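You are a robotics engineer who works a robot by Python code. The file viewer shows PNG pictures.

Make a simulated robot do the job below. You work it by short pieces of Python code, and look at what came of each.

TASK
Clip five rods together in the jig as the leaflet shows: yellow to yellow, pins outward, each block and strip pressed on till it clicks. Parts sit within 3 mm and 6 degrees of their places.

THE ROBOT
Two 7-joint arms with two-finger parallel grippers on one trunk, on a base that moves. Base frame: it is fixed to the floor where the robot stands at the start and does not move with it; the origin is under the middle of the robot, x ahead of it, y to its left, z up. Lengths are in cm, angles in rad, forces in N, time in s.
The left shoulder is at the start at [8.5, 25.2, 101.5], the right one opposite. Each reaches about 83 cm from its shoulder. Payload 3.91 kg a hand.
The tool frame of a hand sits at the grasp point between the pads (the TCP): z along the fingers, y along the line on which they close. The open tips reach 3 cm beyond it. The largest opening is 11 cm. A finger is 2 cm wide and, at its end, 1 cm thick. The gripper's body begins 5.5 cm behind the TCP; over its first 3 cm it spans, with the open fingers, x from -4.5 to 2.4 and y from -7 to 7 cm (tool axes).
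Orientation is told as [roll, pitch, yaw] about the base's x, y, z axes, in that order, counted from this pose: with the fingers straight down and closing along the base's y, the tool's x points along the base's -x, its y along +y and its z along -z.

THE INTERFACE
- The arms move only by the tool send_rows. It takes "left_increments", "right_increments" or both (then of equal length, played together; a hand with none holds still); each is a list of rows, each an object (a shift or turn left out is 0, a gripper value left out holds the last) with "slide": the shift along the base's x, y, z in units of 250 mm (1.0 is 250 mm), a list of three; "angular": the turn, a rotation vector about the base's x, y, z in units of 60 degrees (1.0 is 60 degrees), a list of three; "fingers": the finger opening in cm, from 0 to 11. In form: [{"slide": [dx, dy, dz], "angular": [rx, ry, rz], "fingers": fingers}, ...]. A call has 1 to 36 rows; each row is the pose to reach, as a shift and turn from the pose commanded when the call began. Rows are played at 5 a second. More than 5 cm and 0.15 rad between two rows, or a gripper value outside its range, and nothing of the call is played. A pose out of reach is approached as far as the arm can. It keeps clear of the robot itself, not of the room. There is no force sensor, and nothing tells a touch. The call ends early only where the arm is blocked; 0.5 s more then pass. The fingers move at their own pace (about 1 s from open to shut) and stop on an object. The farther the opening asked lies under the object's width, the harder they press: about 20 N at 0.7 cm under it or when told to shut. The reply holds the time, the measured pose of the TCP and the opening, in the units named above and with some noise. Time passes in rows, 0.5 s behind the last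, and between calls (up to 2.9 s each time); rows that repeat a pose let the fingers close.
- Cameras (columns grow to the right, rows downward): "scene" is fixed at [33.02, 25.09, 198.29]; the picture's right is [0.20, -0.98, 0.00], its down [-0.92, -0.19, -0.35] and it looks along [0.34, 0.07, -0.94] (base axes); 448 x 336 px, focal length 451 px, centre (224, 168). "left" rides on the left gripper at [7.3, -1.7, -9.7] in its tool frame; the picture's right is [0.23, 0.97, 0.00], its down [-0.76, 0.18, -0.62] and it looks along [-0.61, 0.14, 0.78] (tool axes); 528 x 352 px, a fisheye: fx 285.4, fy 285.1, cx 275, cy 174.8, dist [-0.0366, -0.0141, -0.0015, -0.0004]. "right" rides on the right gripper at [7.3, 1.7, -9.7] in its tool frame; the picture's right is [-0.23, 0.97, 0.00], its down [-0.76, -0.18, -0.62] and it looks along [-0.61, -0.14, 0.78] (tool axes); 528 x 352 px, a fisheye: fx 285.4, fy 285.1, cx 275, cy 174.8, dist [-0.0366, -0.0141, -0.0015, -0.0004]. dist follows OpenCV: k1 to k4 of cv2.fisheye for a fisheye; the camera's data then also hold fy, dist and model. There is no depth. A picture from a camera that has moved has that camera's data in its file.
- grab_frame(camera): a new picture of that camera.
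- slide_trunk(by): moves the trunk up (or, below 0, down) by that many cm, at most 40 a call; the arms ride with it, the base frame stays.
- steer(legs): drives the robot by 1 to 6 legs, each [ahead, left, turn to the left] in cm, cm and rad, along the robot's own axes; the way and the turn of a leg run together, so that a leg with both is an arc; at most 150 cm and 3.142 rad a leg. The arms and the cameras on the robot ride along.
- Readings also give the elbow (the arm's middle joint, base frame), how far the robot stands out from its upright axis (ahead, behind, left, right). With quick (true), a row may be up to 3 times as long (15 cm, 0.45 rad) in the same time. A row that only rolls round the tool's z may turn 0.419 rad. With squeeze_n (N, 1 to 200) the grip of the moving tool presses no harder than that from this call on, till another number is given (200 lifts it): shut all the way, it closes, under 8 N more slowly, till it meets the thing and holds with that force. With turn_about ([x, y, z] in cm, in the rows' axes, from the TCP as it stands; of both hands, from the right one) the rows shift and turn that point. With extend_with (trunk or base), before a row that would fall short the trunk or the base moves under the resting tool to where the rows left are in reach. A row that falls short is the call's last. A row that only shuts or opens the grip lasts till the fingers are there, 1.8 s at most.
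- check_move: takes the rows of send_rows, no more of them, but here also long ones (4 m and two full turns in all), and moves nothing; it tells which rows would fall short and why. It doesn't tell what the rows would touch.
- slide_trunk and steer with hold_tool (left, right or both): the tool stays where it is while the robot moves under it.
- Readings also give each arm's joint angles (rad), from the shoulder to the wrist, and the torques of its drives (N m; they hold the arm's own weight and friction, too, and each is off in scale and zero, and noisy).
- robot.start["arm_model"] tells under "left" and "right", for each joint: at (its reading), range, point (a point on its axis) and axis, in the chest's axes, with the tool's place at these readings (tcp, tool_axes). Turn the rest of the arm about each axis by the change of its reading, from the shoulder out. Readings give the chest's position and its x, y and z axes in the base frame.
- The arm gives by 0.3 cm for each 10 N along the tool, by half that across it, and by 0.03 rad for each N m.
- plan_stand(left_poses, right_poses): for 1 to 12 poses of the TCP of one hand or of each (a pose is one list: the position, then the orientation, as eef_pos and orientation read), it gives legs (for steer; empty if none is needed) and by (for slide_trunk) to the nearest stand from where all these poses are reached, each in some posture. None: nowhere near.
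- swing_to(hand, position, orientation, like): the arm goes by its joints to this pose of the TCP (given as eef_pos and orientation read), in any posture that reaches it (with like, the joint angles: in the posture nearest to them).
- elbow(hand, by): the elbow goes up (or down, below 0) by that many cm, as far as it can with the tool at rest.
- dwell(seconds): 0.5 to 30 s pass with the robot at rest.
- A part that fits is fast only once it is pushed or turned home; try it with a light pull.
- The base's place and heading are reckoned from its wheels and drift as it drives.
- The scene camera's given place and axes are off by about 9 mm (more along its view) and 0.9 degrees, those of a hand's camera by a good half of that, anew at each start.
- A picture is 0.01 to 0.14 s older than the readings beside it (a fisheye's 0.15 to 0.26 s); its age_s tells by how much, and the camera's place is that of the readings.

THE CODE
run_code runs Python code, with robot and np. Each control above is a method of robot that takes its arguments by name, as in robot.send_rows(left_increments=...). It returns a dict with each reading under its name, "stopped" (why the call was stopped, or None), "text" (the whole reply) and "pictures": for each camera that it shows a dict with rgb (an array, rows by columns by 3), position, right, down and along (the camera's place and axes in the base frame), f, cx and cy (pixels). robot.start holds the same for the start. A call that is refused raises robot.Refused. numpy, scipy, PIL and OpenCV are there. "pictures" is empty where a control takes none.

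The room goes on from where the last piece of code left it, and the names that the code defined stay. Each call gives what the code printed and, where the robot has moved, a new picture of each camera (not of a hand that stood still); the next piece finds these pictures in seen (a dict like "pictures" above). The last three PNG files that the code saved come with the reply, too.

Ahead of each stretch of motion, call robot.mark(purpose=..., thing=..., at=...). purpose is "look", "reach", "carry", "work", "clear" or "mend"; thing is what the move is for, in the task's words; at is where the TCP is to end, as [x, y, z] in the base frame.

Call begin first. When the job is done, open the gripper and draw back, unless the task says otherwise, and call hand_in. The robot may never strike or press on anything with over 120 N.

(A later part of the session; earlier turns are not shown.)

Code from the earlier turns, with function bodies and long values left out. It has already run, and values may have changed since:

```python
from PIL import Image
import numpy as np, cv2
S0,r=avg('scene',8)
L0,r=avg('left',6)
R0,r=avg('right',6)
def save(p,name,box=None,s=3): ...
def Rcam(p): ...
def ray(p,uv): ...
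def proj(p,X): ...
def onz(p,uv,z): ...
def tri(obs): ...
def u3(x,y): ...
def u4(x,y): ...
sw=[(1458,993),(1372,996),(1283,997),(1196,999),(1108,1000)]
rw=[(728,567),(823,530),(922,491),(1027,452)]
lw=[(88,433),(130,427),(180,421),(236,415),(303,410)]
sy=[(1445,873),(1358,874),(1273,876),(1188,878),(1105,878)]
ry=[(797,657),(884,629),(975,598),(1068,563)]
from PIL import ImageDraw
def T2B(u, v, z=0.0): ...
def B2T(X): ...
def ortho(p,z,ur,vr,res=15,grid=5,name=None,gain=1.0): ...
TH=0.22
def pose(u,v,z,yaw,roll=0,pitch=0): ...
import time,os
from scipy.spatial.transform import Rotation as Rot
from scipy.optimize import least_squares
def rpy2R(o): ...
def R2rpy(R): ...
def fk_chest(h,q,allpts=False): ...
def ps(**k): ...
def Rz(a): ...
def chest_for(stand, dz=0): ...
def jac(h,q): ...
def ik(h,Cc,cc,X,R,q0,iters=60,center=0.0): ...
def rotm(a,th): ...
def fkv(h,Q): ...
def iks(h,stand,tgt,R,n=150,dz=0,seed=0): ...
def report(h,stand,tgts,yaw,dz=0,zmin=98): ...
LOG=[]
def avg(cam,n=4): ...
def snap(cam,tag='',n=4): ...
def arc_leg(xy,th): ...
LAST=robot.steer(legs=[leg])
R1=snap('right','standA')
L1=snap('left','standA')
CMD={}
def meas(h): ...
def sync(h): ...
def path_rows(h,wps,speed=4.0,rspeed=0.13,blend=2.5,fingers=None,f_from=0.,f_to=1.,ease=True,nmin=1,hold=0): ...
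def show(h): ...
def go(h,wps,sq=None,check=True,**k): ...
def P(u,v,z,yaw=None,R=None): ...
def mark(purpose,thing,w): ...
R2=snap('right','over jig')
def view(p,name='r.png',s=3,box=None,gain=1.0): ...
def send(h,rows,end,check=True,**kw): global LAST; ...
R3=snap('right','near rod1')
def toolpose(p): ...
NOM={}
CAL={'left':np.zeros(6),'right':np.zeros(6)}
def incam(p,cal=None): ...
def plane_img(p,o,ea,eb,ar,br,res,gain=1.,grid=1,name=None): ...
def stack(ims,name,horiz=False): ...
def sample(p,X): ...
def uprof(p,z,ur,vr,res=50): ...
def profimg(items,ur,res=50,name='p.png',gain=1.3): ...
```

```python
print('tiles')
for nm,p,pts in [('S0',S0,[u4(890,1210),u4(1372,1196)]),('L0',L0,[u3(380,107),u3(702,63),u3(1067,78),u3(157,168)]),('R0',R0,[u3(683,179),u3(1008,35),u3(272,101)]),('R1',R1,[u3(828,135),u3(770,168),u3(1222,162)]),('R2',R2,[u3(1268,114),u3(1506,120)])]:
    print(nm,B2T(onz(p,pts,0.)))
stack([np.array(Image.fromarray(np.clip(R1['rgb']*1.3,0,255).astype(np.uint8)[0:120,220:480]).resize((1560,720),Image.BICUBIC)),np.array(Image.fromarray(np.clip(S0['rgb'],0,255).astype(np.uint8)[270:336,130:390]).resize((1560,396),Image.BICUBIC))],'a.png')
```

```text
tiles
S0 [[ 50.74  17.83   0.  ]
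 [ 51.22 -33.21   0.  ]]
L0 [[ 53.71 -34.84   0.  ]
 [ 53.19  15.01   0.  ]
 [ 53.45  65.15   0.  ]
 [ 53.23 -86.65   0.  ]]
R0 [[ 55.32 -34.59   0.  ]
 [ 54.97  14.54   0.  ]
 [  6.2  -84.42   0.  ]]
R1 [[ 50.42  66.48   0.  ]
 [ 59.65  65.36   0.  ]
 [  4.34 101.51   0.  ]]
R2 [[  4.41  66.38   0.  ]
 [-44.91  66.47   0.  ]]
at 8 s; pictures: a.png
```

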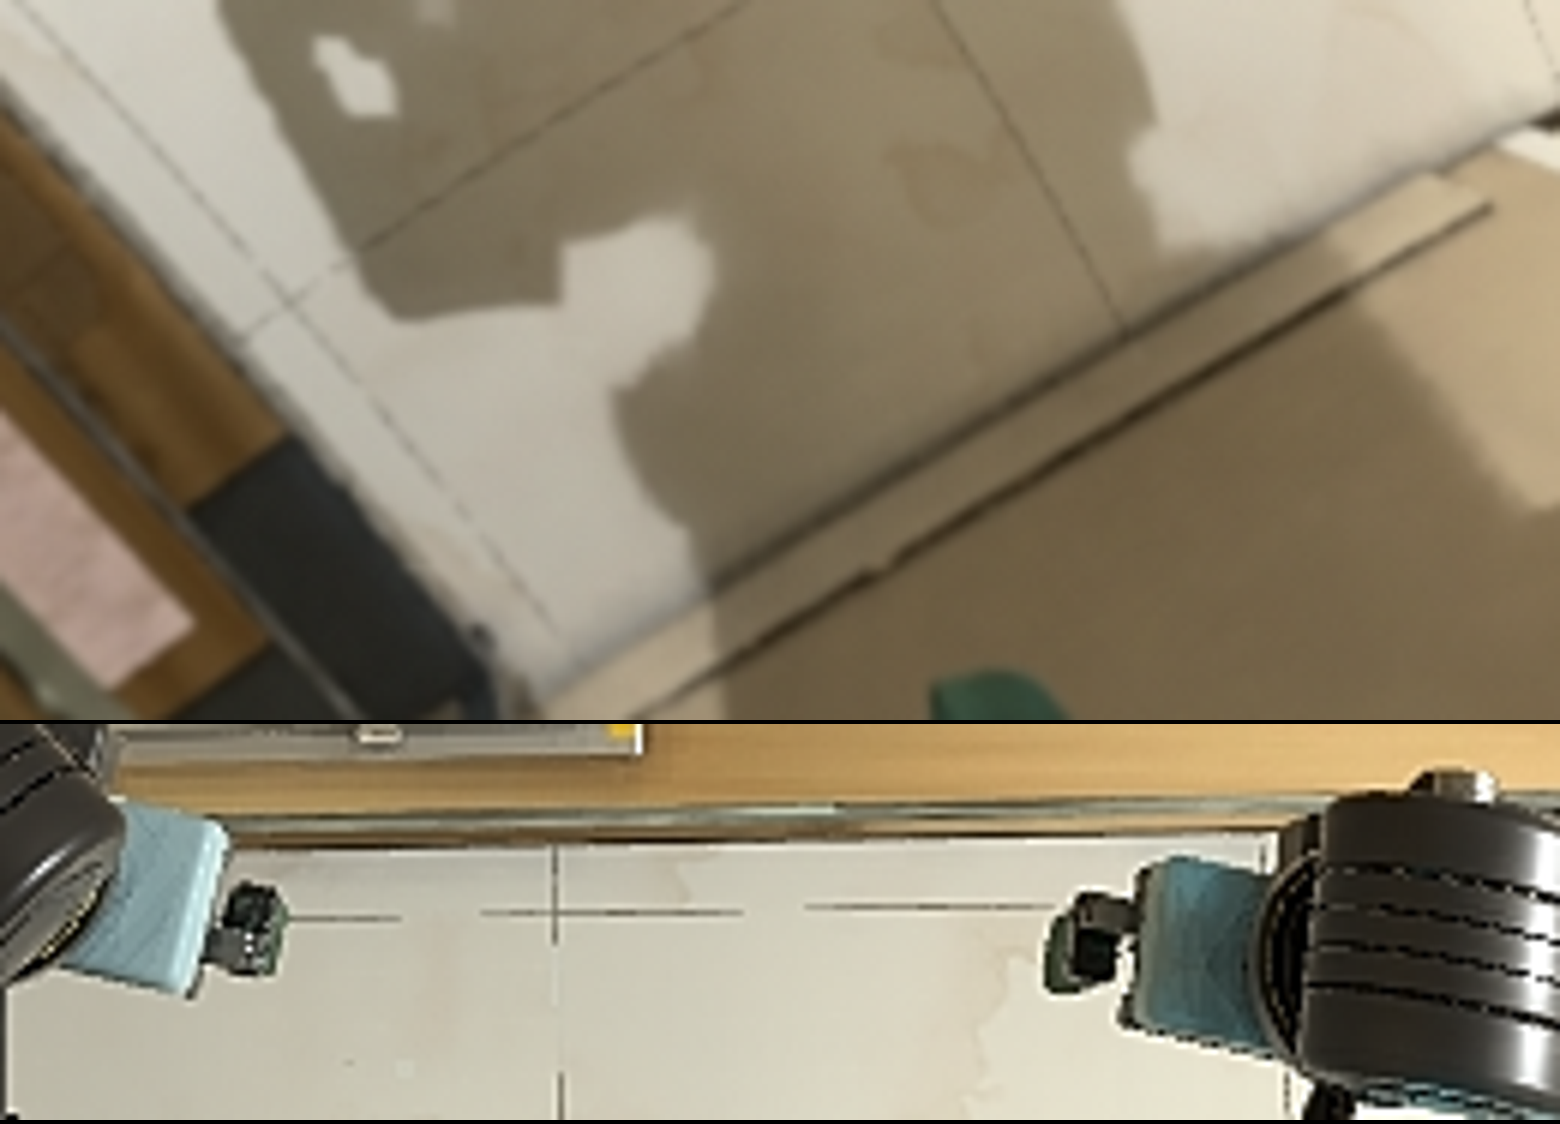

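```python
NOM['right']=(np.array([7.3,1.7,-9.7]),NOM['right'][1]); NOM['left']=(np.array([7.3,-1.7,-9.7]),NOM['left'][1])
def tool_est(p):
    h=p['cam']; X1,R1_=toolpose(p)
    R2_=Rcam(p)@NOM[h][1].T; X2=p['position']-R2_@NOM[h][0]
    return (X1+X2)/2, Rot.from_matrix([R1_,R2_]).mean().as_matrix()
class Prob:
    def __init__(s): s.v={}; s.pr={}; s.res=[]
    def add(s,n,val,sig=None,mean=None):
        if n not in s.v: s.v[n]=np.atleast_1d(np.array(val,float)).copy()
        if sig is not None: s.pr[n]=(np.atleast_1d(np.array(val if mean is None else mean,float)).copy(),np.array(sig,float))
    def solve(s,fun,loss='soft_l1',nfev=40):
        names=list(s.v); sz=np.cumsum([0]+[len(s.v[n]) for n in names])
        def unpack(x): return {n:x[sz[i]:sz[i+1]] for i,n in enumerate(names)}
        def f(x):
            v=unpack(x); r=np.concatenate([np.ravel(a) for a in fun(v)])
            if loss: r=np.sign(r)*np.sqrt(2*2.25*(np.sqrt(1+r*r/2.25)-1))
            return np.concatenate([r]+[(v[n]-m)/sg for n,(m,sg) in s.pr.items()])
        o=least_squares(f,np.concatenate([s.v[n] for n in names]),method='lm',max_nfev=nfev*(sz[-1]+1),diff_step=None,x_scale='jac')
        s.v=unpack(o.x); cov=np.linalg.pinv(o.jac.T@o.jac); s.sd=unpack(np.sqrt(np.diag(cov))); s.cost=o.cost; s.n=len(o.fun); return s.v
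PIV=np.array([60.,40.,0.])
def cam_world(p,v):
    """calibrated picture dict in the world (= stand A base) frame"""
    q=dict(p); h=p['cam']; c=v['cal_'+h]
    if h=='scene':
        R=Rot.from_rotvec(c[3:]).as_matrix()@Rcam(p); X=p['position']+c[:3]
    else:
        if 'tool' not in p: p['tool']=tool_est(p)
        Xt,Rt=p['tool']; d=v.get('d%d'%p['id'])
        if d is not None: Xt=Xt+d[:3]; Rt=Rot.from_rotvec(d[3:]).as_matrix()@Rt
        o=v.get('odo%d'%p['seg'])
        if o is not None:
            Ro=Rz(o[2]); Xt=Ro@(Xt-PIV)+PIV+[o[0],o[1],0]; Rt=Ro@Rt
        R=Rt@Rot.from_rotvec(c[3:]).as_matrix()@NOM[h][1]; X=Xt+Rt@(NOM[h][0]+c[:3]); q['toolw']=(Xt,Rt)
    q.update(position=X,right=R[:,0],down=R[:,1],along=R[:,2],R=R); return q
_Rcam=Rcam
def Rcam(p):
    if 'R' in p: return p['R']
    R=np.stack([p['right'],p['down'],p['along']],1).astype(float)
    u,_,vt=np.linalg.svd(R); return u@vt
def tw(v,T):  # true table frame -> world
    T=np.asarray(T,float); a=v['phi'][0]; c,s=np.cos(a),np.sin(a)
    du=T[...,0]-64; dv=T[...,1]-41
    return T2B(64+c*du-s*dv,41+s*du+c*dv,T[...,2])
OBS=[] # (name,pic,uv,sigma)
def ob(n,*l,s=0.7):
    for p,uv in l: OBS.append((n,p,np.array(uv,float),s))
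ob('jNR',(S0,u4(948,1099)),(R0,u3(1290,236)))
ob('jFR',(S0,u4(940,813)),(L0,u3(508,574)))
ob('jNL',(S0,u4(56,1115)),(L0,u3(1446,323)),(R1,u3(797,543)),(R2,u3(1083,660)))
ob('jFL',(S0,u4(97,826)),(L0,u3(1356,564)),(R1,u3(581,678)),(R2,u3(697,724)))
ob('bNL',(S0,u4(18,1150)),(L0,u3(1471,294)),(R1,u3(855,543)),(R2,u3(1121,672)))
ob('r1y',(S0,u4(885,757)),(R0,u3(1380,547)),(R1,u3(13,205)))
ob('r1w',(S0,u4(165,769)),(R2,u3(580,685)))
ob('r5w',(S0,u4(209,401)),(R2,u3(218,727)))
ob('farL',(S0,u4(333,341)),(R1,u3(238,742)),(R2,u3(108,632)),(R3,u3(193,727)),s=1.2)
for i in range(4):
    ob('w%d'%i,(S0,u4(*sw[i])),(R0,u3(*rw[i])),(L0,u3(*lw[i])),s=1.0); ob('y%d'%i,(S0,u4(*sy[i])),(R0,u3(*ry[i])),s=1.0)
ob('ysF',(S0,u4(927,821)),(R0,u3(1339,511)),(L0,u3(518,570))); ob('ysN',(S0,u4(935,1088)),(R0,u3(1307,244)))
ob('bx1',(L0,u3(1196,203)),(R0,u3(1522,42)),(R1,u3(755,312))); ob('bx2',(L0,u3(879,182)),(R0,u3(1325,83)),(R1,u3(528,72)))
ob('bx3',(L0,u3(838,181)),(R0,u3(1298,93)),(R1,u3(505,48))); ob('bx4',(L0,u3(510,200)),(R0,u3(1003,191))); ob('bx5',(L0,u3(475,204)),(R0,u3(968,205)))
TILE=[((0,0),S0,(222.1,300.9)),((0,-1),L0,u3(380,107)),((0,0),L0,u3(702,63)),((0,1),L0,u3(1067,78)),((0,-1),R0,u3(683,179)),((0,0),R0,u3(1008,35)),((-1,-2),R0,u3(272,101)),((0,1),R1,(267.8,49.9)),((-1,1),R2,u3(1268,114)),((-2,1),R2,u3(1506,120))]
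FING=[('right',11.02,-1,1,u3(526,461)),('right',11.02,-1,-1,u3(563,538)),('right',11.02,1,1,u3(1126,344)),('right',11.02,1,-1,u3(1129,430)),('right',6.5,-1,1,u3(628,436)),('right',6.5,-1,-1,u3(664,520)),('right',6.5,1,1,u3(1002,363)),
      ('left',10.98,-1,1,u3(518,282)),('left',10.98,-1,-1,u3(515,368)),('left',10.98,1,1,u3(1126,403)),('left',10.98,1,-1,u3(1089,481))]
B=Prob()
B.add('cal_scene',np.zeros(6),[1,1,1.5,.016,.016,.016])
for h in('left','right'): B.add('cal_'+h,np.zeros(6),[.5,.5,.5,.009,.009,.009])
B.add('odo0',np.zeros(3),[1.5,1.5,.03]); B.add('phi',[0.],[.03]); B.add('tile',[54,15.5,50],[5,5,2]); B.add('fing',[1.,3.,0.1],[.08,.15,.1])
for p in (L0,R0,R1,R2,R3): B.add('d%d'%p['id'],np.zeros(6),[.07]*3+[.001]*3)
for n in set(o[0] for o in OBS): B.add(n,tri([(o[1],o[2]) for o in OBS if o[0]==n])[0])
PIC={'right':R0,'left':L0}
def res_pts(v,C_):
    out=[(proj(C_[p['id']],v[n])-uv)/s for n,p,uv,s in OBS]
    t=v['tile']; out+=[(proj(C_[p['id']],tw(v,[t[0]+ij[0]*t[2],t[1]+ij[1]*t[2],0]))-uv)/0.6 for ij,p,uv in TILE]
    f=v['fing']; ic={h:incam(PIC[h],v['cal_'+h]) for h in PIC}
    out+=[(proj(ic[h],[sx*f[0],sy_*(g/2+f[2]),f[1]])-uv)/0.7 for h,g,sy_,sx,uv in FING]
    return out
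def fun(v): return res_pts(v,{p['id']:cam_world(p,v) for p in (S0,L0,R0,R1,R2,R3)})
t0=time.time(); V=B.solve(fun,nfev=8); print(time.time()-t0,B.cost,B.n)
np.set_printoptions(precision=4)
for n in('cal_scene','cal_left','cal_right','odo0','phi','tile','fing'): print(n,V[n],B.sd[n])
np.set_printoptions(precision=2)
for n in sorted(set(o[0] for o in OBS)): print(n,B2T(V[n]),B.sd[n])
print(np.round(np.array(fun(V)),1).tolist())
```

```text
10.245107650756836 27.093551878447673 230
cal_scene [ 0.6034 -0.3095 -0.6941 -0.0082 -0.0138  0.0015] [0.5146 0.5152 0.4155 0.0035 0.0038 0.004 ]
cal_left [-0.1312  0.0408 -0.5382 -0.0031 -0.0026  0.0008] [0.0893 0.0613 0.1747 0.0027 0.0034 0.003 ]
cal_right [ 0.8166  0.2777 -0.235   0.0022  0.0041 -0.0024] [0.0996 0.0547 0.1786 0.0022 0.0031 0.0027]
odo0 [ 0.2567 -0.2776 -0.0064] [0.2095 0.2517 0.0038]
phi [0.0001] [0.0044]
tile [54.046  15.1883 49.8492] [0.305  0.2468 0.1593]
fing [0.937  3.0292 0.1275] [0.0178 0.1381 0.051 ]
bNL [51.75 70.52 80.65] [0.13 0.21 0.29]
bx1 [59.57 67.06 44.68] [0.34 0.49 0.81]
bx2 [59.68 36.4  44.61] [0.28 0.24 0.6 ]
bx3 [59.77 32.97 44.48] [0.28 0.23 0.6 ]
bx4 [59.98  2.16 44.05] [0.37 0.25 0.73]
bx5 [59.79 -1.25 44.69] [0.37 0.26 0.73]
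farL [109.62  55.77  81.43] [0.52 0.44 0.45]
jFL [72.49 68.47 81.34] [0.16 0.29 0.33]
jFR [72.55 12.13 81.96] [0.35 0.24 0.44]
jNL [53.8  68.13 81.43] [0.12 0.21 0.28]
jNR [53.84 12.14 82.03] [0.26 0.26 0.43]
r1w [76.48 63.85 82.2 ] [0.22 0.44 0.47]
r1y [76.49 15.8  82.19] [0.27 0.22 0.32]
r5w [104.1   64.2   82.51] [0.39 0.41 0.43]
w0 [ 59.96 -20.81  82.36] [0.43 0.35 0.47]
w1 [ 59.87 -15.12  82.39] [0.4  0.31 0.44]
w2 [59.91 -9.56 82.23] [0.37 0.28 0.41]
w3 [59.82 -3.91 82.4 ] [0.33 0.26 0.38]
y0 [ 67.95 -20.84  82.25] [0.55 0.36 0.63]
y1 [ 67.91 -15.16  82.38] [0.53 0.31 0.61]
y2 [67.82 -9.57 82.5 ] [0.5  0.28 0.59]
y3 [67.8  -4.01 82.38] [0.47 0.27 0.57]
ysF [72.1  12.92 82.05] [0.28 0.23 0.3 ]
ysN [54.51 12.96 82.1 ] [0.25 0.26 0.42]
[[0.0, -0.0], [0.0, -0.0], [0.2, 0.2], [0.2, 0.1], [-0.0, 0.0], [-1.0, 0.4], [0.4, 0.6], [0.3, -0.2], [-1.2, 0.9], [-0.2, -0.8], [-0.9, 1.0], [-0.2, -0.5], [0.0, 0.2], [-0.3, -0.2], [-0.1, 0.6], [0.0, -0.1], [-0.1, 0.0], [-0.2, -0.4], [-0.4, 0.3], [0.5, -1.0], [0.5, 0.1], [0.0, -0.0], [0.0, 0.0], [1.0, 0.1], [1.0, 0.7], [0.4, -1.1], [-0.4, 0.8], [-0.0, 0.0], [-0.0, 0.0], [0.0, -0.0], [-0.7, -0.1], [-0.4, 0.1], [-0.5, -0.1], [-0.3, 0.1], [-0.0, -0.0], [-0.2, -0.0], [-0.1, 0.1], [0.1, -0.0], [0.1, 0.1], [0.0, -0.1], [-0.0, 0.0], [-0.0, 0.0], [0.0, 0.0], [0.0, 0.0], [0.0, 0.0], [0.1, -0.0], [0.0, -0.0], [0.7, -0.4], [0.4, -0.3], [0.0, -0.0], [-0.0, 0.0], [-0.0, 0.0], [0.6, 1.3], [-0.3, -0.5], [-0.0, -0.7], [-0.2, 0.1], [0.2, 0.3], [0.4, -0.1], [0.9, 0.6], [-0.4, -0.6], [-0.5, -0.4], [0.0, -0.1], [0.0, 0.1], [0.0, -0.1], [0.0, 0.1], [0.2, -0.1], [0.7, -0.2], [0.5, 0.5], [-1.4, -1.9], [-0.2, 0.6], [2.4, 0.3], [-0.5, -0.4], [-0.7, -0.4], [-0.0, 0.1], [1.1, 0.4], [-0.5, 0.4], [-0.4, -1.0], [-0.2, -0.3], [0.1, 0.8], [1.4, 0.6], [0.1, -1.8], [-0.2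, 0.3], [0.2, -1.4], [-0.7, 1.5], [0.2, -0.0], [0.2, 0.1]]
at 8 s; pictures: none, as the robot has not moved
```

```python
W=lambda p: cam_world(p,V)
profimg([(W(S0),82.4,(28,33)),(W(L0),82.4,(28,33)),(W(R0),82.4,(28,33)),(W(R1),82.4,(40,46)),(W(R2),82.4,(42,46)),(W(R3),82.4,(38,42)),(W(R3),82.4,(41,44))],(52,83))
stack([ortho(W(p),82.4,(50,84),(52,73),24,grid=2,gain=g) for p,g in((S0,1),(R2,1.3),(R1,1.4))],'a.png',True)
stack([ortho(W(p),82.4,(50,84),(9,30),24,grid=2,gain=g) for p,g in((S0,1),(R0,1.3),(L0,1.1))],'b.png',True)
```

```text
at 8 s; pictures: p.png, a.png, b.png
```

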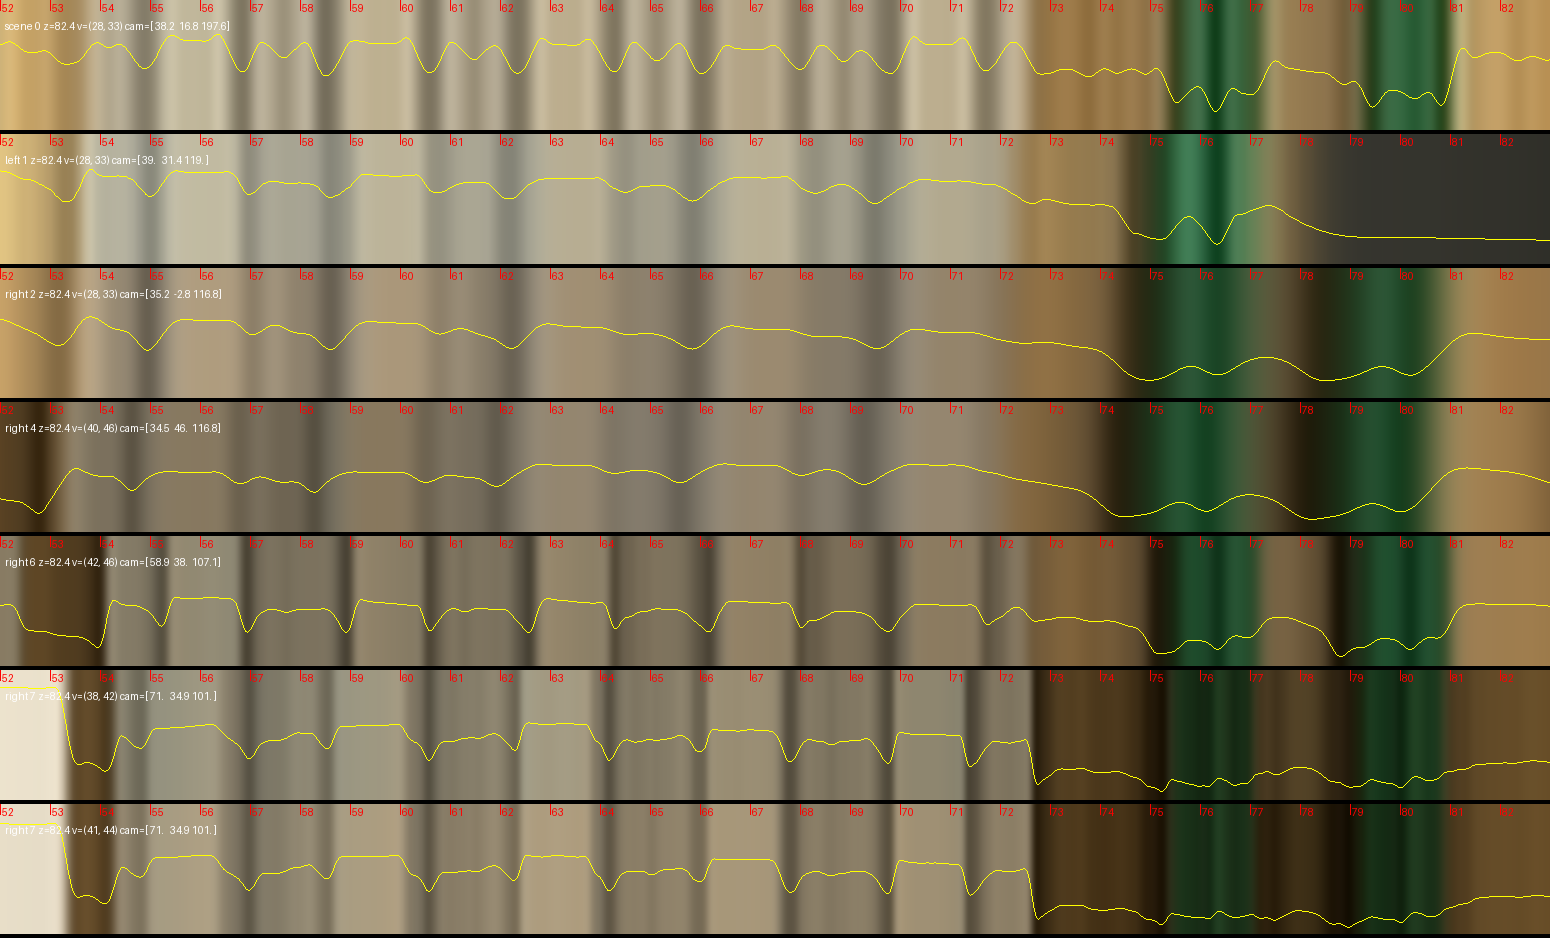

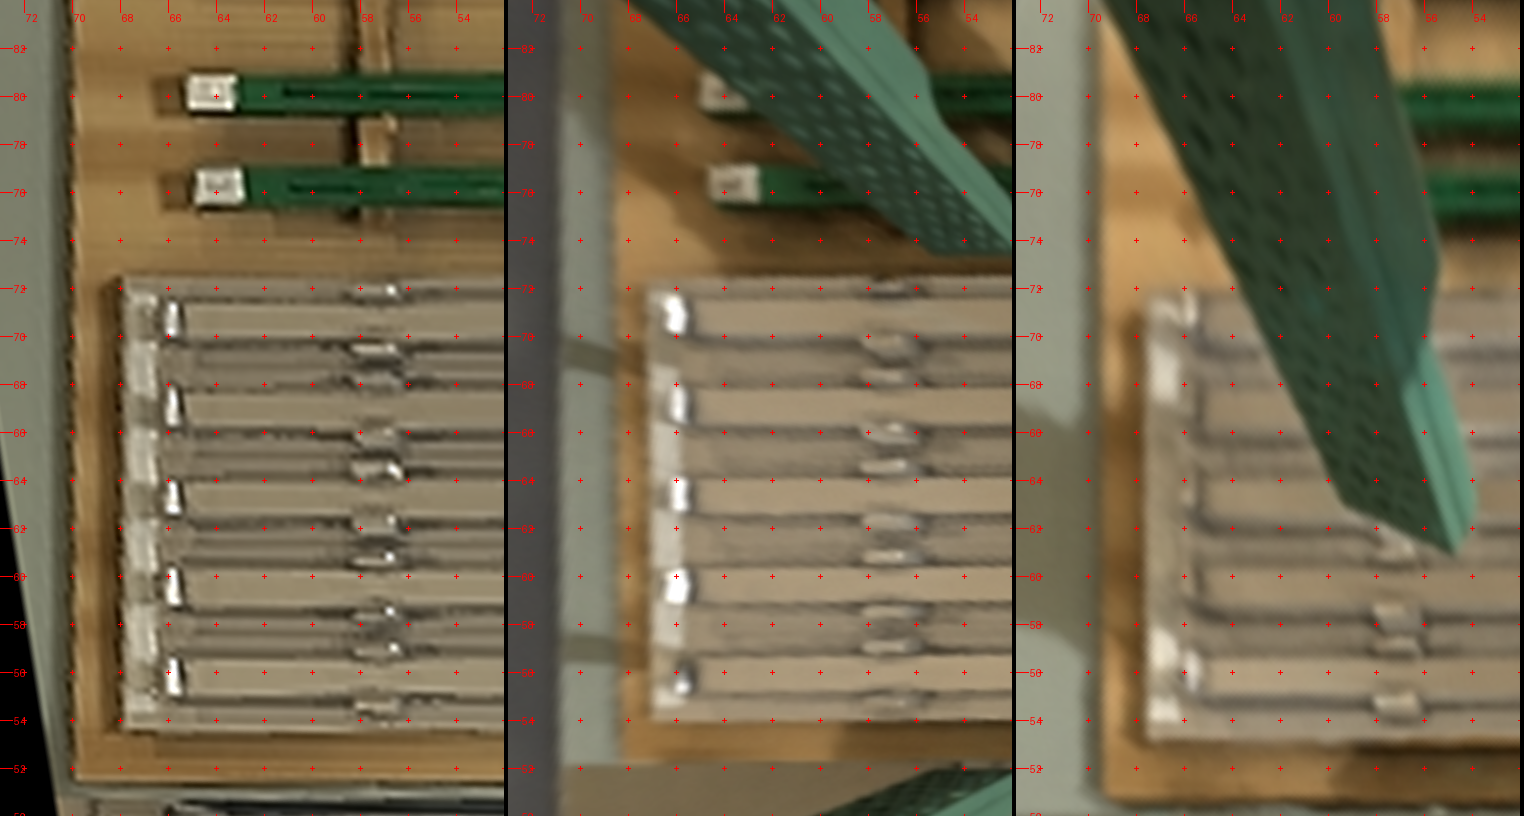

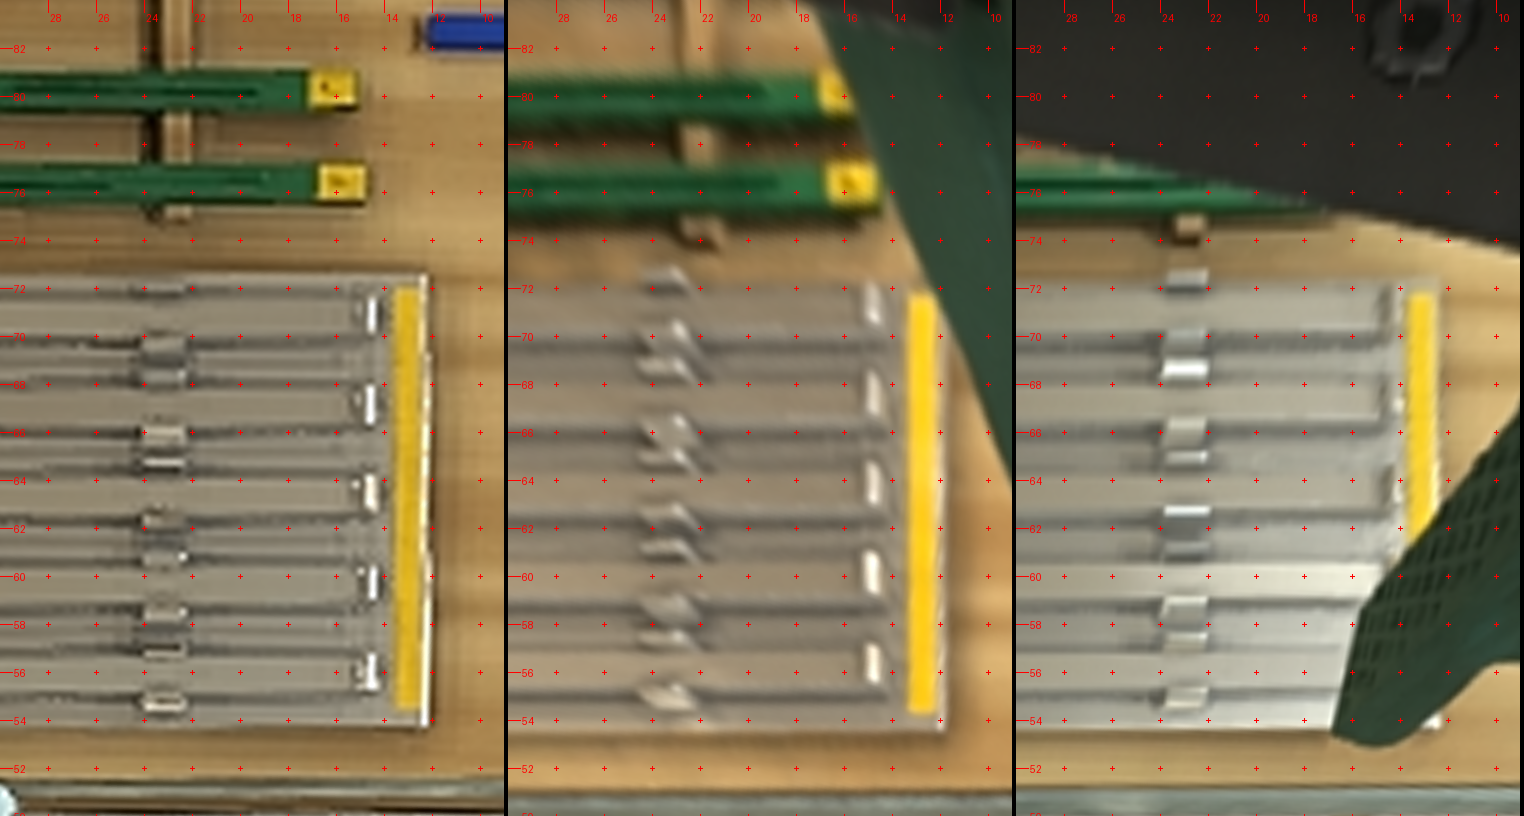

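```python
from scipy.ndimage import gaussian_filter1d as gf
def chf(c,ch):
    c=np.maximum(c,1.); s=c.sum(-1)+20
    return {'gray':lambda:np.log(s),'wood':lambda:(c[...,0]-c[...,2])/s*3,'green':lambda:(c[...,1]-c[...,0])/s*3,'blue':lambda:(c[...,2]-c[...,0])/s*3,
            'R':lambda:c[...,0]/100,'lin':lambda:s/300,'yel':lambda:(c[...,0]-c[...,2])/100,'B':lambda:c[...,2]/100,'BR':lambda:(c[...,2]-c[...,0])/100}[ch]()
def handmask(p):
    """True where the picture shows the room (not the gripper or the black corners)"""
    if p['cam']=='scene': return np.ones(p['rgb'].shape[:2],bool)
    if 'mask' in p: return p['mask']
    h=p['cam']; ic=incam(p,V['cal_'+h]); g=p['read'][h+'_finger_gap']/2; m=np.ones(p['rgb'].shape[:2],np.uint8)
    for s in(-1,1):
        for (y0,y1,z0,z1) in((g,g+1.15,0,3.1),(g,g+1.7,-5.5,0.45),(g+.2,g+2.2,-5.5,-3.6)):
            pts=np.array([[x,s*y,z] for x in(-1.05,1.05) for y in(y0,y1) for z in np.linspace(z0,z1,6)])
            cv2.fillConvexPoly(m,cv2.convexHull(np.round(proj(ic,pts)).astype(np.int32)),0)
    poly={'right':[(0,352),(85,300),(98,262),(170,260),(250,253),(350,238),(457,214),(528,200),(528,352)],'left':[(0,352),(45,225),(85,180),(200,204),(300,220),(400,232),(457,236),(490,290),(528,352)]}[h]
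    cv2.fillPoly(m,[np.array(poly,np.int32)],0)
    yy,xx=np.mgrid[:352,:528]; m[np.hypot(xx-275,yy-174.8)>280]=0
    p['mask']=cv2.erode(m,np.ones((7,7),np.uint8))>0; return p['mask']
def edge(q,X,along,normal,ch,pol,w=0.35,half=1.0,thr=0.0,mask=True):
    """q calibrated picture; X,along,normal in its frame. pol +1 rising,-1 falling,0 dark line,2 bright line. returns uv, offset, strength"""
    uv0=proj(q,X); H,Wd=q['rgb'].shape[:2]
    a=proj(q,X+0.01*along)-uv0; a/=np.linalg.norm(a)+1e-12; n=(proj(q,X+0.01*normal)-uv0)/0.01; ppc=abs(n[0]*a[1]-n[1]*a[0])
    if not np.isfinite(ppc) or ppc<1e-3: return None
    w=max(w,1.2/ppc); st=0.2/ppc; ts=np.arange(-w-2/ppc,w+2/ppc,st); ss=np.linspace(-half,half,15)
    G=X+ss[:,None,None]*along+ts[None,:,None]*normal; uv=proj(q,G)
    if uv[...,0].min()<1 or uv[...,1].min()<1 or uv[...,0].max()>Wd-2 or uv[...,1].max()>H-2: return None
    if mask and not handmask(q)[np.round(uv[...,1]).astype(int),np.round(uv[...,0]).astype(int)].all(): return None
    c=cv2.remap(q['rgb'].astype(np.float32),uv[...,0].astype(np.float32),uv[...,1].astype(np.float32),cv2.INTER_CUBIC).mean(0)
    f=chf(c,ch); g=gf(f,2.5,order=1)*pol*5 if pol in(1,-1) else gf(f,3.5,order=2)*25*(1 if pol==0 else -1)
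    ins=np.where(np.abs(ts)<=w)[0]; i=ins[np.argmax(g[ins])]
    if i in(ins[0],ins[-1]) or g[i]<=thr: return None
    t=ts[i]+st*0.5*(g[i-1]-g[i+1])/(g[i-1]-2*g[i]+g[i+1])
    return proj(q,X+t*normal),t,g[i]
EU=T2B(1.,0.,0.); EV=T2B(0.,1.,0.); EZ=np.array([0,0,1.])
LINES={}; EOBS=[]
def defline(n,ax,fn): LINES[n]=(ax,fn)   # fn(v)->(pos,z,yaw); ax 'v': runs along v at u=pos ; ax 'u': runs along u at v=pos
def linegeo(n,v):
    ax,fn=LINES[n]; pos,z,yw=fn(v); a=TH+v['phi'][0]+yw
    if ax=='v': return tw(v,[pos,41,z]),np.array([-np.sin(a),np.cos(a),0])
    return tw(v,[64,pos,z]),np.array([np.cos(a),np.sin(a),0])
def measure(n,p,spans,ch,pol,sig=0.3,w=0.3,half=1.0,thr=0.01):
    q=W(p); X0,d=linegeo(n,B.v); ax=LINES[n][0]; nrm=EU if ax=='v' else EV; k=0
    for s in spans:
        e=edge(q,X0+d*(s-(41 if ax=='v' else 64)),d,nrm,ch,pol,w,half,thr)
        if e: EOBS.append((n,p,e[0],sig)); k+=1
    return k
def res_edges(v,C_):
    out=[]; G={n:linegeo(n,v) for n in LINES}
    for pid,(names,rays,sig) in EPACK.items():
        q=C_[pid]; D=rays@q['R'].T; X0=np.array([G[n][0] for n in names]); d=np.array([G[n][1] for n in names])
        N=np.cross(X0-q['position'],d); N/=np.linalg.norm(N,axis=1,keepdims=True)
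        out.append((N*D).sum(1)*q['f']/sig)
    return out
def pack():
    global EPACK; EPACK={}
    for pid in sorted(set(o[1]['id'] for o in EOBS)):
        os_=[o for o in EOBS if o[1]['id']==pid]; p=dict(os_[0][1]); p['R']=np.eye(3)
        EPACK[pid]=([o[0] for o in os_],ray(p,[o[2] for o in os_]),np.array([o[3] for o in os_]))
B.add('bed',[55.9,3.72,1.4,82.7]); B.add('jyaw',[0.],[.01]); B.add('plate',[53.9,72.6,68.0,81.7],[1,1,1,1]); B.add('ystripe',[12.5,13.5],[1,1])
B.add('board',[51.7,70.4,-33.6,80.8],[2,2,2,1]); B.add('rodz',[82.4],[1]); B.add('rodw',[1.6],[.3])
RODU=[76.3,80.1,86.8,90.5,104.0]
for k in range(5):
    B.add('rod%d'%k,[RODU[k],0.],[2,.01])
    defline('bN%d'%k,'v',lambda v,k=k:(v['bed'][0]+k*v['bed'][1]-v['bed'][2]/2,v['bed'][3],v['jyaw'][0]))
    defline('bF%d'%k,'v',lambda v,k=k:(v['bed'][0]+k*v['bed'][1]+v['bed'][2]/2,v['bed'][3],v['jyaw'][0]))
    defline('rF%d'%k,'v',lambda v,k=k:(v['rod%d'%k][0]+v['rodw'][0]/2,v['rodz'][0],v['rod%d'%k][1]))
defline('pN','v',lambda v:(v['plate'][0],v['plate'][3],v['jyaw'][0])); defline('pF','v',lambda v:(v['plate'][1],v['plate'][3],v['jyaw'][0]))
defline('pL','u',lambda v:(v['plate'][2],v['plate'][3],v['jyaw'][0]))
defline('ysR','u',lambda v:(v['ystripe'][0],v['plate'][3]+.03,v['jyaw'][0])); defline('ysL','u',lambda v:(v['ystripe'][1],v['plate'][3]+.03,v['jyaw'][0]))
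defline('boL','u',lambda v:(v['board'][1],v['board'][3],0)); defline('boR','u',lambda v:(v['board'][2],v['board'][3],0))
for i in range(-3,1): defline('tu%d'%i,'v',lambda v,i=i:(v['tile'][0]+i*v['tile'][2],0,0))
for j in range(-3,2): defline('tv%d'%j,'u',lambda v,j=j:(v['tile'][1]+j*v['tile'][2],0,0))
def collect(p,far=False):
    cu=B2T(W(p)['position']); sc=p['cam']=='scene'; obl=cu[0]<45 and not sc; vs=[18,28,32,36,40,44,48,52,62]; n0=len(EOBS)
    for k in range(5):
        vv=[x for x in vs if not(sc and k<2 and 33<x<54)]
        measure('bN%d'%k,p,vv,'lin',1,0.9 if obl else 0.5); measure('bF%d'%k,p,vv,'lin',-1,0.9 if obl else 0.5)
        if cu[0]<RODU[k] and(k<4 or sc): measure('rF%d'%k,p,vs,'green',-1,0.7,w=0.4)
    if cu[0]>54: measure('pN',p,vs,'lin',1,0.4)
    if cu[0]<72: measure('pF',p,vs,'wood',1,0.5,w=.4)
    measure('pL',p,[56,60,64,68,71],'wood',1,0.5,w=.5)
    if p['seg']==0:
        measure('ysR',p,[56,59,62,65,68,70.5],'yel',1,0.3,w=.5); measure('ysL',p,[56,59,62,65,68,70.5],'yel',-1,0.3,w=.5)
        measure('boR',p,np.arange(54,84,5),'yel',1,0.4,w=1.0,half=2,thr=.05)
    measure('boL',p,np.arange(54,105,6),'yel',-1,0.4,w=.6,half=2,thr=.04)
    for i in range(-3,1): measure('tu%d'%i,p,np.arange(-115,96,15),'gray',0,0.3,w=1.0,half=4,thr=.012)
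    for j in range(-3,2): measure('tv%d'%j,p,np.arange(-90,52,12),'gray',0,0.3,w=1.0,half=3,thr=.012)
    return len(EOBS)-n0
def overlay(p,s=2):
    im=cv2.resize(np.clip(p['rgb']*1.2,0,255).astype(np.uint8),None,fx=s,fy=s,interpolation=cv2.INTER_CUBIC)
    for o in EOBS:
        if o[1] is p: cv2.circle(im,tuple(np.round((o[2]+.5)*s-.5).astype(int)),2,(255,0,255),-1)
    return im
PICS=[S0,L0,R0,R1,R2,R3]
print([collect(p) for p in PICS])
stack([np.concatenate([overlay(a,1.5)[:504,:670] if a is S0 else overlay(a,1.5)[:504],overlay(b,1.5)[:504]],1) for a,b in((S0,L0),(R0,R1),(R2,R3))],'a.png')
```

```text
[151, 98, 53, 48, 99, 76]
at 8 s; pictures: a.png
```

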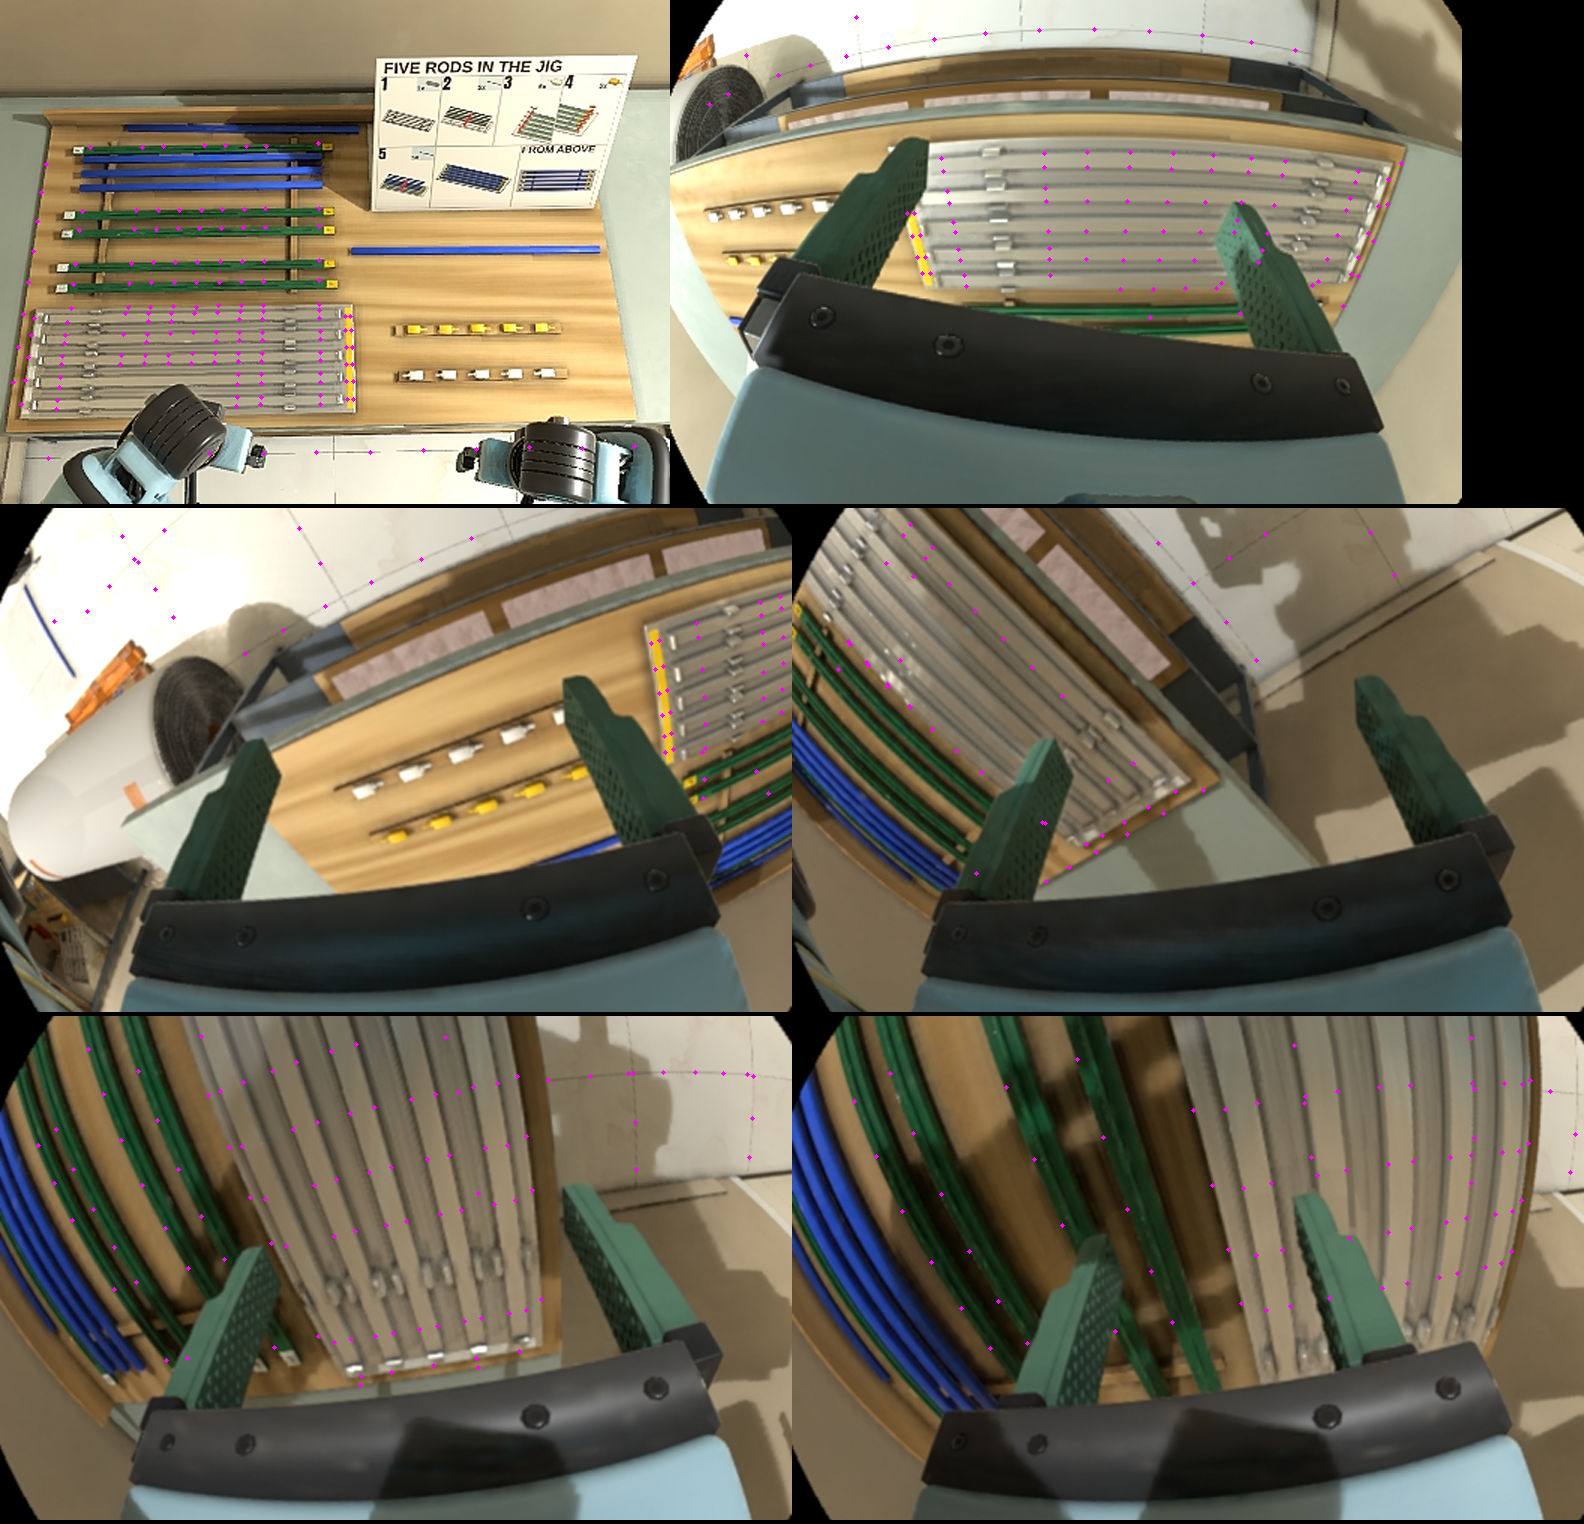

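```python
def incam(p,cal=None):
    h=p['cam']; c=V['cal_'+h] if cal is None else cal
    R=Rot.from_rotvec(c[3:]).as_matrix()@NOM[h][1]
    q=dict(p); q.update(position=NOM[h][0]+c[:3],right=R[:,0],down=R[:,1],along=R[:,2],R=R); return q
B.add('fg',[0.13,1.5,0.95,0.97],[.1,.2,.2,.05])  # inner edge offset, thick outer offset, thin outer offset, near-face x
FOBS=[]
EX,EY=np.eye(3)[0],np.eye(3)[1]
def best_edge(q,X,al,nr,w,half):
    c=[e for e in (edge(q,X,al,nr,'green',pol,w,half,0.01,mask=False) for pol in(1,-1)) if e]
    return max(c,key=lambda e:e[2]) if c else None
def fcollect(p):
    q=incam(p); g=p['read'][p['cam']+'_finger_gap']/2; fg=B.v['fg']; k=0
    for s in(-1,1):
        for z in(-2.5,-1.5,-0.5):   # outer silhouette, thick part
            e=edge(q,np.array([fg[3],s*(g+fg[1]),z]),EZ,s*EY,'green',-1,0.25,0.3,0.03,mask=False)
            if e: FOBS.append((p,'thick',s,g,e[0])); k+=1
        for z in(1.0,1.6,2.2):
            e=edge(q,np.array([fg[3],s*(g+fg[2]),z]),EZ,s*EY,'green',-1,0.25,0.25,0.03,mask=False)
            if e: FOBS.append((p,'thin',s,g,e[0])); k+=1
        e=edge(q,np.array([fg[3],s*(g+.5),3.0]),EY,EZ,'green',-1,0.35,0.15,0.03,mask=False)
        if e: FOBS.append((p,'tip',s,g,e[0])); k+=1
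    return k
EOBS.clear(); print([collect(p) for p in PICS]); print([fcollect(p) for p in PICS[1:]+[L1]])
for p,kind,s,g,uv in FOBS:
    q=incam(p); d=ray(q,uv)[0]; X=q['position']+d*(0.97-q['position'][0])/d[0]
    print(p['id'],kind,s,round(X[1]*s-g,3),round(X[2],2),end=' | ')
```

```text
[151, 78, 47, 43, 94, 68]
[14, 14, 14, 13, 12, 14]
1 thick -1 1.435 -2.5 | 1 thick -1 1.404 -1.5 | 1 thick -1 1.442 -0.5 | 1 thin -1 0.959 1.0 | 1 thin -1 0.979 1.6 | 1 thin -1 0.987 2.2 | 1 tip -1 0.5 2.87 | 1 thick 1 1.506 -2.5 | 1 thick 1 1.448 -1.5 | 1 thick 1 1.502 -0.5 | 1 thin 1 0.94 1.0 | 1 thin 1 0.974 1.6 | 1 thin 1 0.974 2.2 | 1 tip 1 0.5 2.95 | 2 thick -1 1.451 -2.5 | 2 thick -1 1.409 -1.5 | 2 thick -1 1.463 -0.5 | 2 thin -1 0.913 1.0 | 2 thin -1 0.981 1.6 | 2 thin -1 1.008 2.2 | 2 tip -1 0.5 3.01 | 2 thick 1 1.508 -2.5 | 2 thick 1 1.458 -1.5 | 2 thick 1 1.492 -0.5 | 2 thin 1 0.991 1.0 | 2 thin 1 1.009 1.6 | 2 thin 1 1.007 2.2 | 2 tip 1 0.5 2.94 | 4 thick -1 1.413 -2.5 | 4 thick -1 1.429 -1.5 | 4 thick -1 1.415 -0.5 | 4 thin -1 0.996 1.0 | 4 thin -1 1.058 1.6 | 4 thin -1 1.045 2.2 | 4 tip -1 0.5 3.09 | 4 thick 1 1.511 -2.5 | 4 thick 1 1.473 -1.5 | 4 thick 1 1.516 -0.5 | 4 thin 1 1.042 1.0 | 4 thin 1 1.046 1.6 | 4 thin 1 1.04 2.2 | 4 tip 1 0.5 3.03 | 6 thick -1 1.436 -2.5 | 6 thick -1 1.384 -1.5 | 6 thick -1 1.63 -0.5 | 6 thin -1 1.114 1.0 | 6 thin -1 1.169 1.6 | 6 tip -1 0.5 3.21 | 6 thick 1 1.579 -2.5 | 6 thick 1 1.533 -1.5 | 6 thick 1 1.589 -0.5 | 6 thin 1 1.107 1.0 | 6 thin 1 1.112 1.6 | 6 thin 1 1.128 2.2 | 6 tip 1 0.5 3.08 | 7 thick -1 1.638 -2.5 | 7 thick -1 1.631 -0.5 | 7 thin -1 1.04 1.0 | 7 thin -1 1.063 1.6 | 7 tip -1 0.5 3.26 | 7 thick 1 1.536 -2.5 | 7 thick 1 1.492 -1.5 | 7 thick 1 1.533 -0.5 | 7 thin 1 1.086 1.0 | 7 thin 1 1.109 1.6 | 7 thin 1 1.1 2.2 | 7 tip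 1 0.5 3.06 | 5 thick -1 1.586 -2.5 | 5 thick -1 1.552 -1.5 | 5 thick -1 1.614 -0.5 | 5 thin -1 1.129 1.0 | 5 thin -1 1.159 1.6 | 5 thin -1 1.162 2.2 | 5 tip -1 0.5 2.99 | 5 thick 1 1.547 -2.5 | 5 thick 1 1.49 -1.5 | 5 thick 1 1.525 -0.5 | 5 thin 1 0.954 1.0 | 5 thin 1 0.998 1.6 | 5 thin 1 0.995 2.2 | 5 tip 1 0.5 3.02 |
at 8 s; pictures: none, as the robot has not moved
```

```python
def edge(q,X,along,normal,ch,pol,w=0.35,half=1.0,thr=0.0,mask=True):
    uv0=proj(q,X); H,Wd=q['rgb'].shape[:2]
    a=proj(q,X+0.01*along)-uv0; a/=np.linalg.norm(a)+1e-12; n=(proj(q,X+0.01*normal)-uv0)/0.01; ppc=abs(n[0]*a[1]-n[1]*a[0])
    if not np.isfinite(ppc) or ppc<1e-3: return None
    w=max(w,1.2/ppc); st=0.2/ppc; ts=np.arange(-w-3.5/ppc,w+3.5/ppc,st); ss=np.linspace(-half,half,15)
    G=X+ss[:,None,None]*along+ts[None,:,None]*normal; uv=proj(q,G)
    if uv[...,0].min()<1 or uv[...,1].min()<1 or uv[...,0].max()>Wd-2 or uv[...,1].max()>H-2: return None
    if mask and not handmask(q)[np.round(uv[:,10:-10,1]).astype(int),np.round(uv[:,10:-10,0]).astype(int)].all(): return None
    c=cv2.remap(q['rgb'].astype(np.float32),uv[...,0].astype(np.float32),uv[...,1].astype(np.float32),cv2.INTER_CUBIC).mean(0)
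    f=chf(c,ch); g=gf(f,2.5,order=1)*pol*5 if pol in(1,-1) else gf(f,3.5,order=2)*25*(1 if pol==0 else -1)
    ins=np.where(np.abs(ts)<=w)[0]; i=ins[np.argmax(g[ins])]; s0=g[i]
    if i in(ins[0],ins[-1]) or g[i]<=thr: return None
    if ch in('green','wood','blue','gray') and pol in(1,-1):
        dc=c[i+10]-c[i-10]; g=gf(c@dc,2.5,order=1); lo=i-7; i=lo+np.argmax(g[lo:lo+15])
        if i in(lo,lo+14): return None
    t=ts[i]+st*0.5*(g[i-1]-g[i+1])/(g[i-1]-2*g[i]+g[i+1])
    return proj(q,X+t*normal),t,s0
def res_fing(v):
    out=[]; fg=v['fg']; ic={h:incam(PIC[h],v['cal_'+h]) for h in PIC}
    for h in PIC:
        fo=[o for o in FOBS if o[0]['cam']==h]; q=ic[h]; d=ray(q,[o[4] for o in fo]); X=q['position']+d*((fg[3]-q['position'][0])/d[:,0])[:,None]
        out.append([((x[2]-v['fing'][1])/0.04 if o[1]=='tip' else (x[1]*o[2]-o[3]-fg[1 if o[1]=='thick' else 2])/0.025) for o,x in zip(fo,X)])
    out.append([(v['fing'][0]-fg[3])/.03])
    return out
def solve(s,fun,nfev=6,c=1.5):
    names=list(s.v); sz=np.cumsum([0]+[len(s.v[n]) for n in names])
    def unpack(x): return {n:x[sz[i]:sz[i+1]] for i,n in enumerate(names)}
    def f(x):
        v=unpack(x); r=np.concatenate([np.ravel(a) for a in fun(v)])
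        return r,np.concatenate([(v[n]-m)/sg for n,(m,sg) in s.pr.items()])
    x=np.concatenate([s.v[n] for n in names])
    for it in range(nfev):
        r,pr=f(x); J=np.zeros((len(r)+len(pr),len(x)))
        for i in range(len(x)):
            y=x.copy(); y[i]+=1e-5; a,b=f(y); J[:,i]=(np.r_[a,b]-np.r_[r,pr])/1e-5
        dx=np.zeros(len(x))
        for k in range(8):
            rr=np.r_[r,pr]+J@dx; w=np.r_[1/(1+(rr[:len(r)]/c)**2),np.ones(len(pr))]
            H=J.T@(J*w[:,None])+1e-6*np.eye(len(x)); dx=-np.linalg.solve(H,J.T@(w*np.r_[r,pr]))
        x=x+dx
    s.v=unpack(x); s.sd=unpack(np.sqrt(np.diag(np.linalg.inv(H)))); s.r=f(x)[0]; return s.v
def fun(v):
    C_={p['id']:cam_world(p,v) for p in PICS}
    return [np.ravel(a)/1.3 for a in res_pts(v,C_)]+res_edges(v,C_)+res_fing(v)
def summary():
    np.set_printoptions(precision=4)
    for n in B.v:
        if n not in set(o[0] for o in OBS): print(n,B.v[n],B.sd[n])
    np.set_printoptions(precision=2); print('median |r|',np.median(np.abs(B.r)),len(B.r))
for rep in range(2):
    EOBS.clear(); FOBS.clear(); [collect(p) for p in PICS]; [fcollect(p) for p in PICS[1:]+[L1]]; pack()
    t0=time.time(); V=solve(B,fun,2); print(time.time()-t0)
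summary()
```

```text
3.251899003982544
3.1219546794891357
cal_scene [ 1.1224 -0.6439 -0.6317 -0.0071 -0.0103  0.0031] [0.2087 0.4036 0.2827 0.0031 0.0015 0.0017]
cal_left [-0.0873 -0.0124 -0.5382 -0.0068 -0.0023  0.0015] [0.0403 0.0295 0.1369 0.0014 0.0015 0.0013]
cal_right [ 0.8218  0.224  -0.3124  0.      0.0066 -0.0034] [0.0424 0.0226 0.1354 0.0009 0.0012 0.0011]
odo0 [ 0.3435 -0.4834 -0.0032] [0.0992 0.1421 0.0016]
phi [0.0046] [0.0016]
tile [53.6625 15.3143 49.8239] [0.102  0.128  0.0724]
fing [0.9435 3.092  0.1564] [0.0192 0.1282 0.028 ]
d1 [-0.0089  0.0611 -0.1077 -0.0001 -0.0001  0.0001] [0.0615 0.0623 0.0518 0.001  0.001  0.0009]
d2 [ 0.0096 -0.0621 -0.0847 -0.0001 -0.0001 -0.0001] [0.0615 0.0623 0.0549 0.0009 0.0009 0.0009]
d4 [ 0.0953  0.0277  0.1489 -0.0007  0.0002  0.0012] [0.0586 0.0603 0.0516 0.0008 0.0008 0.0009]
d6 [-0.1938 -0.0518  0.0778 -0.0001  0.0019 -0.0015] [0.0451 0.0595 0.0422 0.0008 0.0007 0.0008]
d7 [ 0.0904  0.0294 -0.0368  0.0004 -0.0016  0.0003] [0.052  0.0656 0.0442 0.0009 0.0007 0.0008]
bed [55.8621  3.7077  1.4668 82.4762] [0.0492 0.0085 0.0116 0.1316]
jyaw [-0.] [0.0009]
plate [53.7633 72.8016 67.9953 81.7121] [0.0556 0.0562 0.0971 0.1325]
ystripe [12.3124 13.3538] [0.1199 0.1193]
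board [ 51.7     70.5222 -33.6     80.7585] [2.     0.1388 2.     0.1716]
rodz [82.1853] [0.1535]
rodw [1.6116] [0.2959]
rod0 [76.4424 -0.0022] [0.1623 0.0033]
rod1 [80.288  -0.0003] [0.1684 0.0039]
rod2 [86.9159 -0.0015] [0.1779 0.004 ]
rod3 [90.6742  0.0005] [0.1845 0.004 ]
rod4 [104.4067   0.0036] [0.2154 0.0062]
fg [0.13   1.5395 1.0746 0.9819] [0.1    0.0309 0.0284 0.0193]
median |r| 0.2730371921783656 780
at 8 s; pictures: none, as the robot has not moved
```

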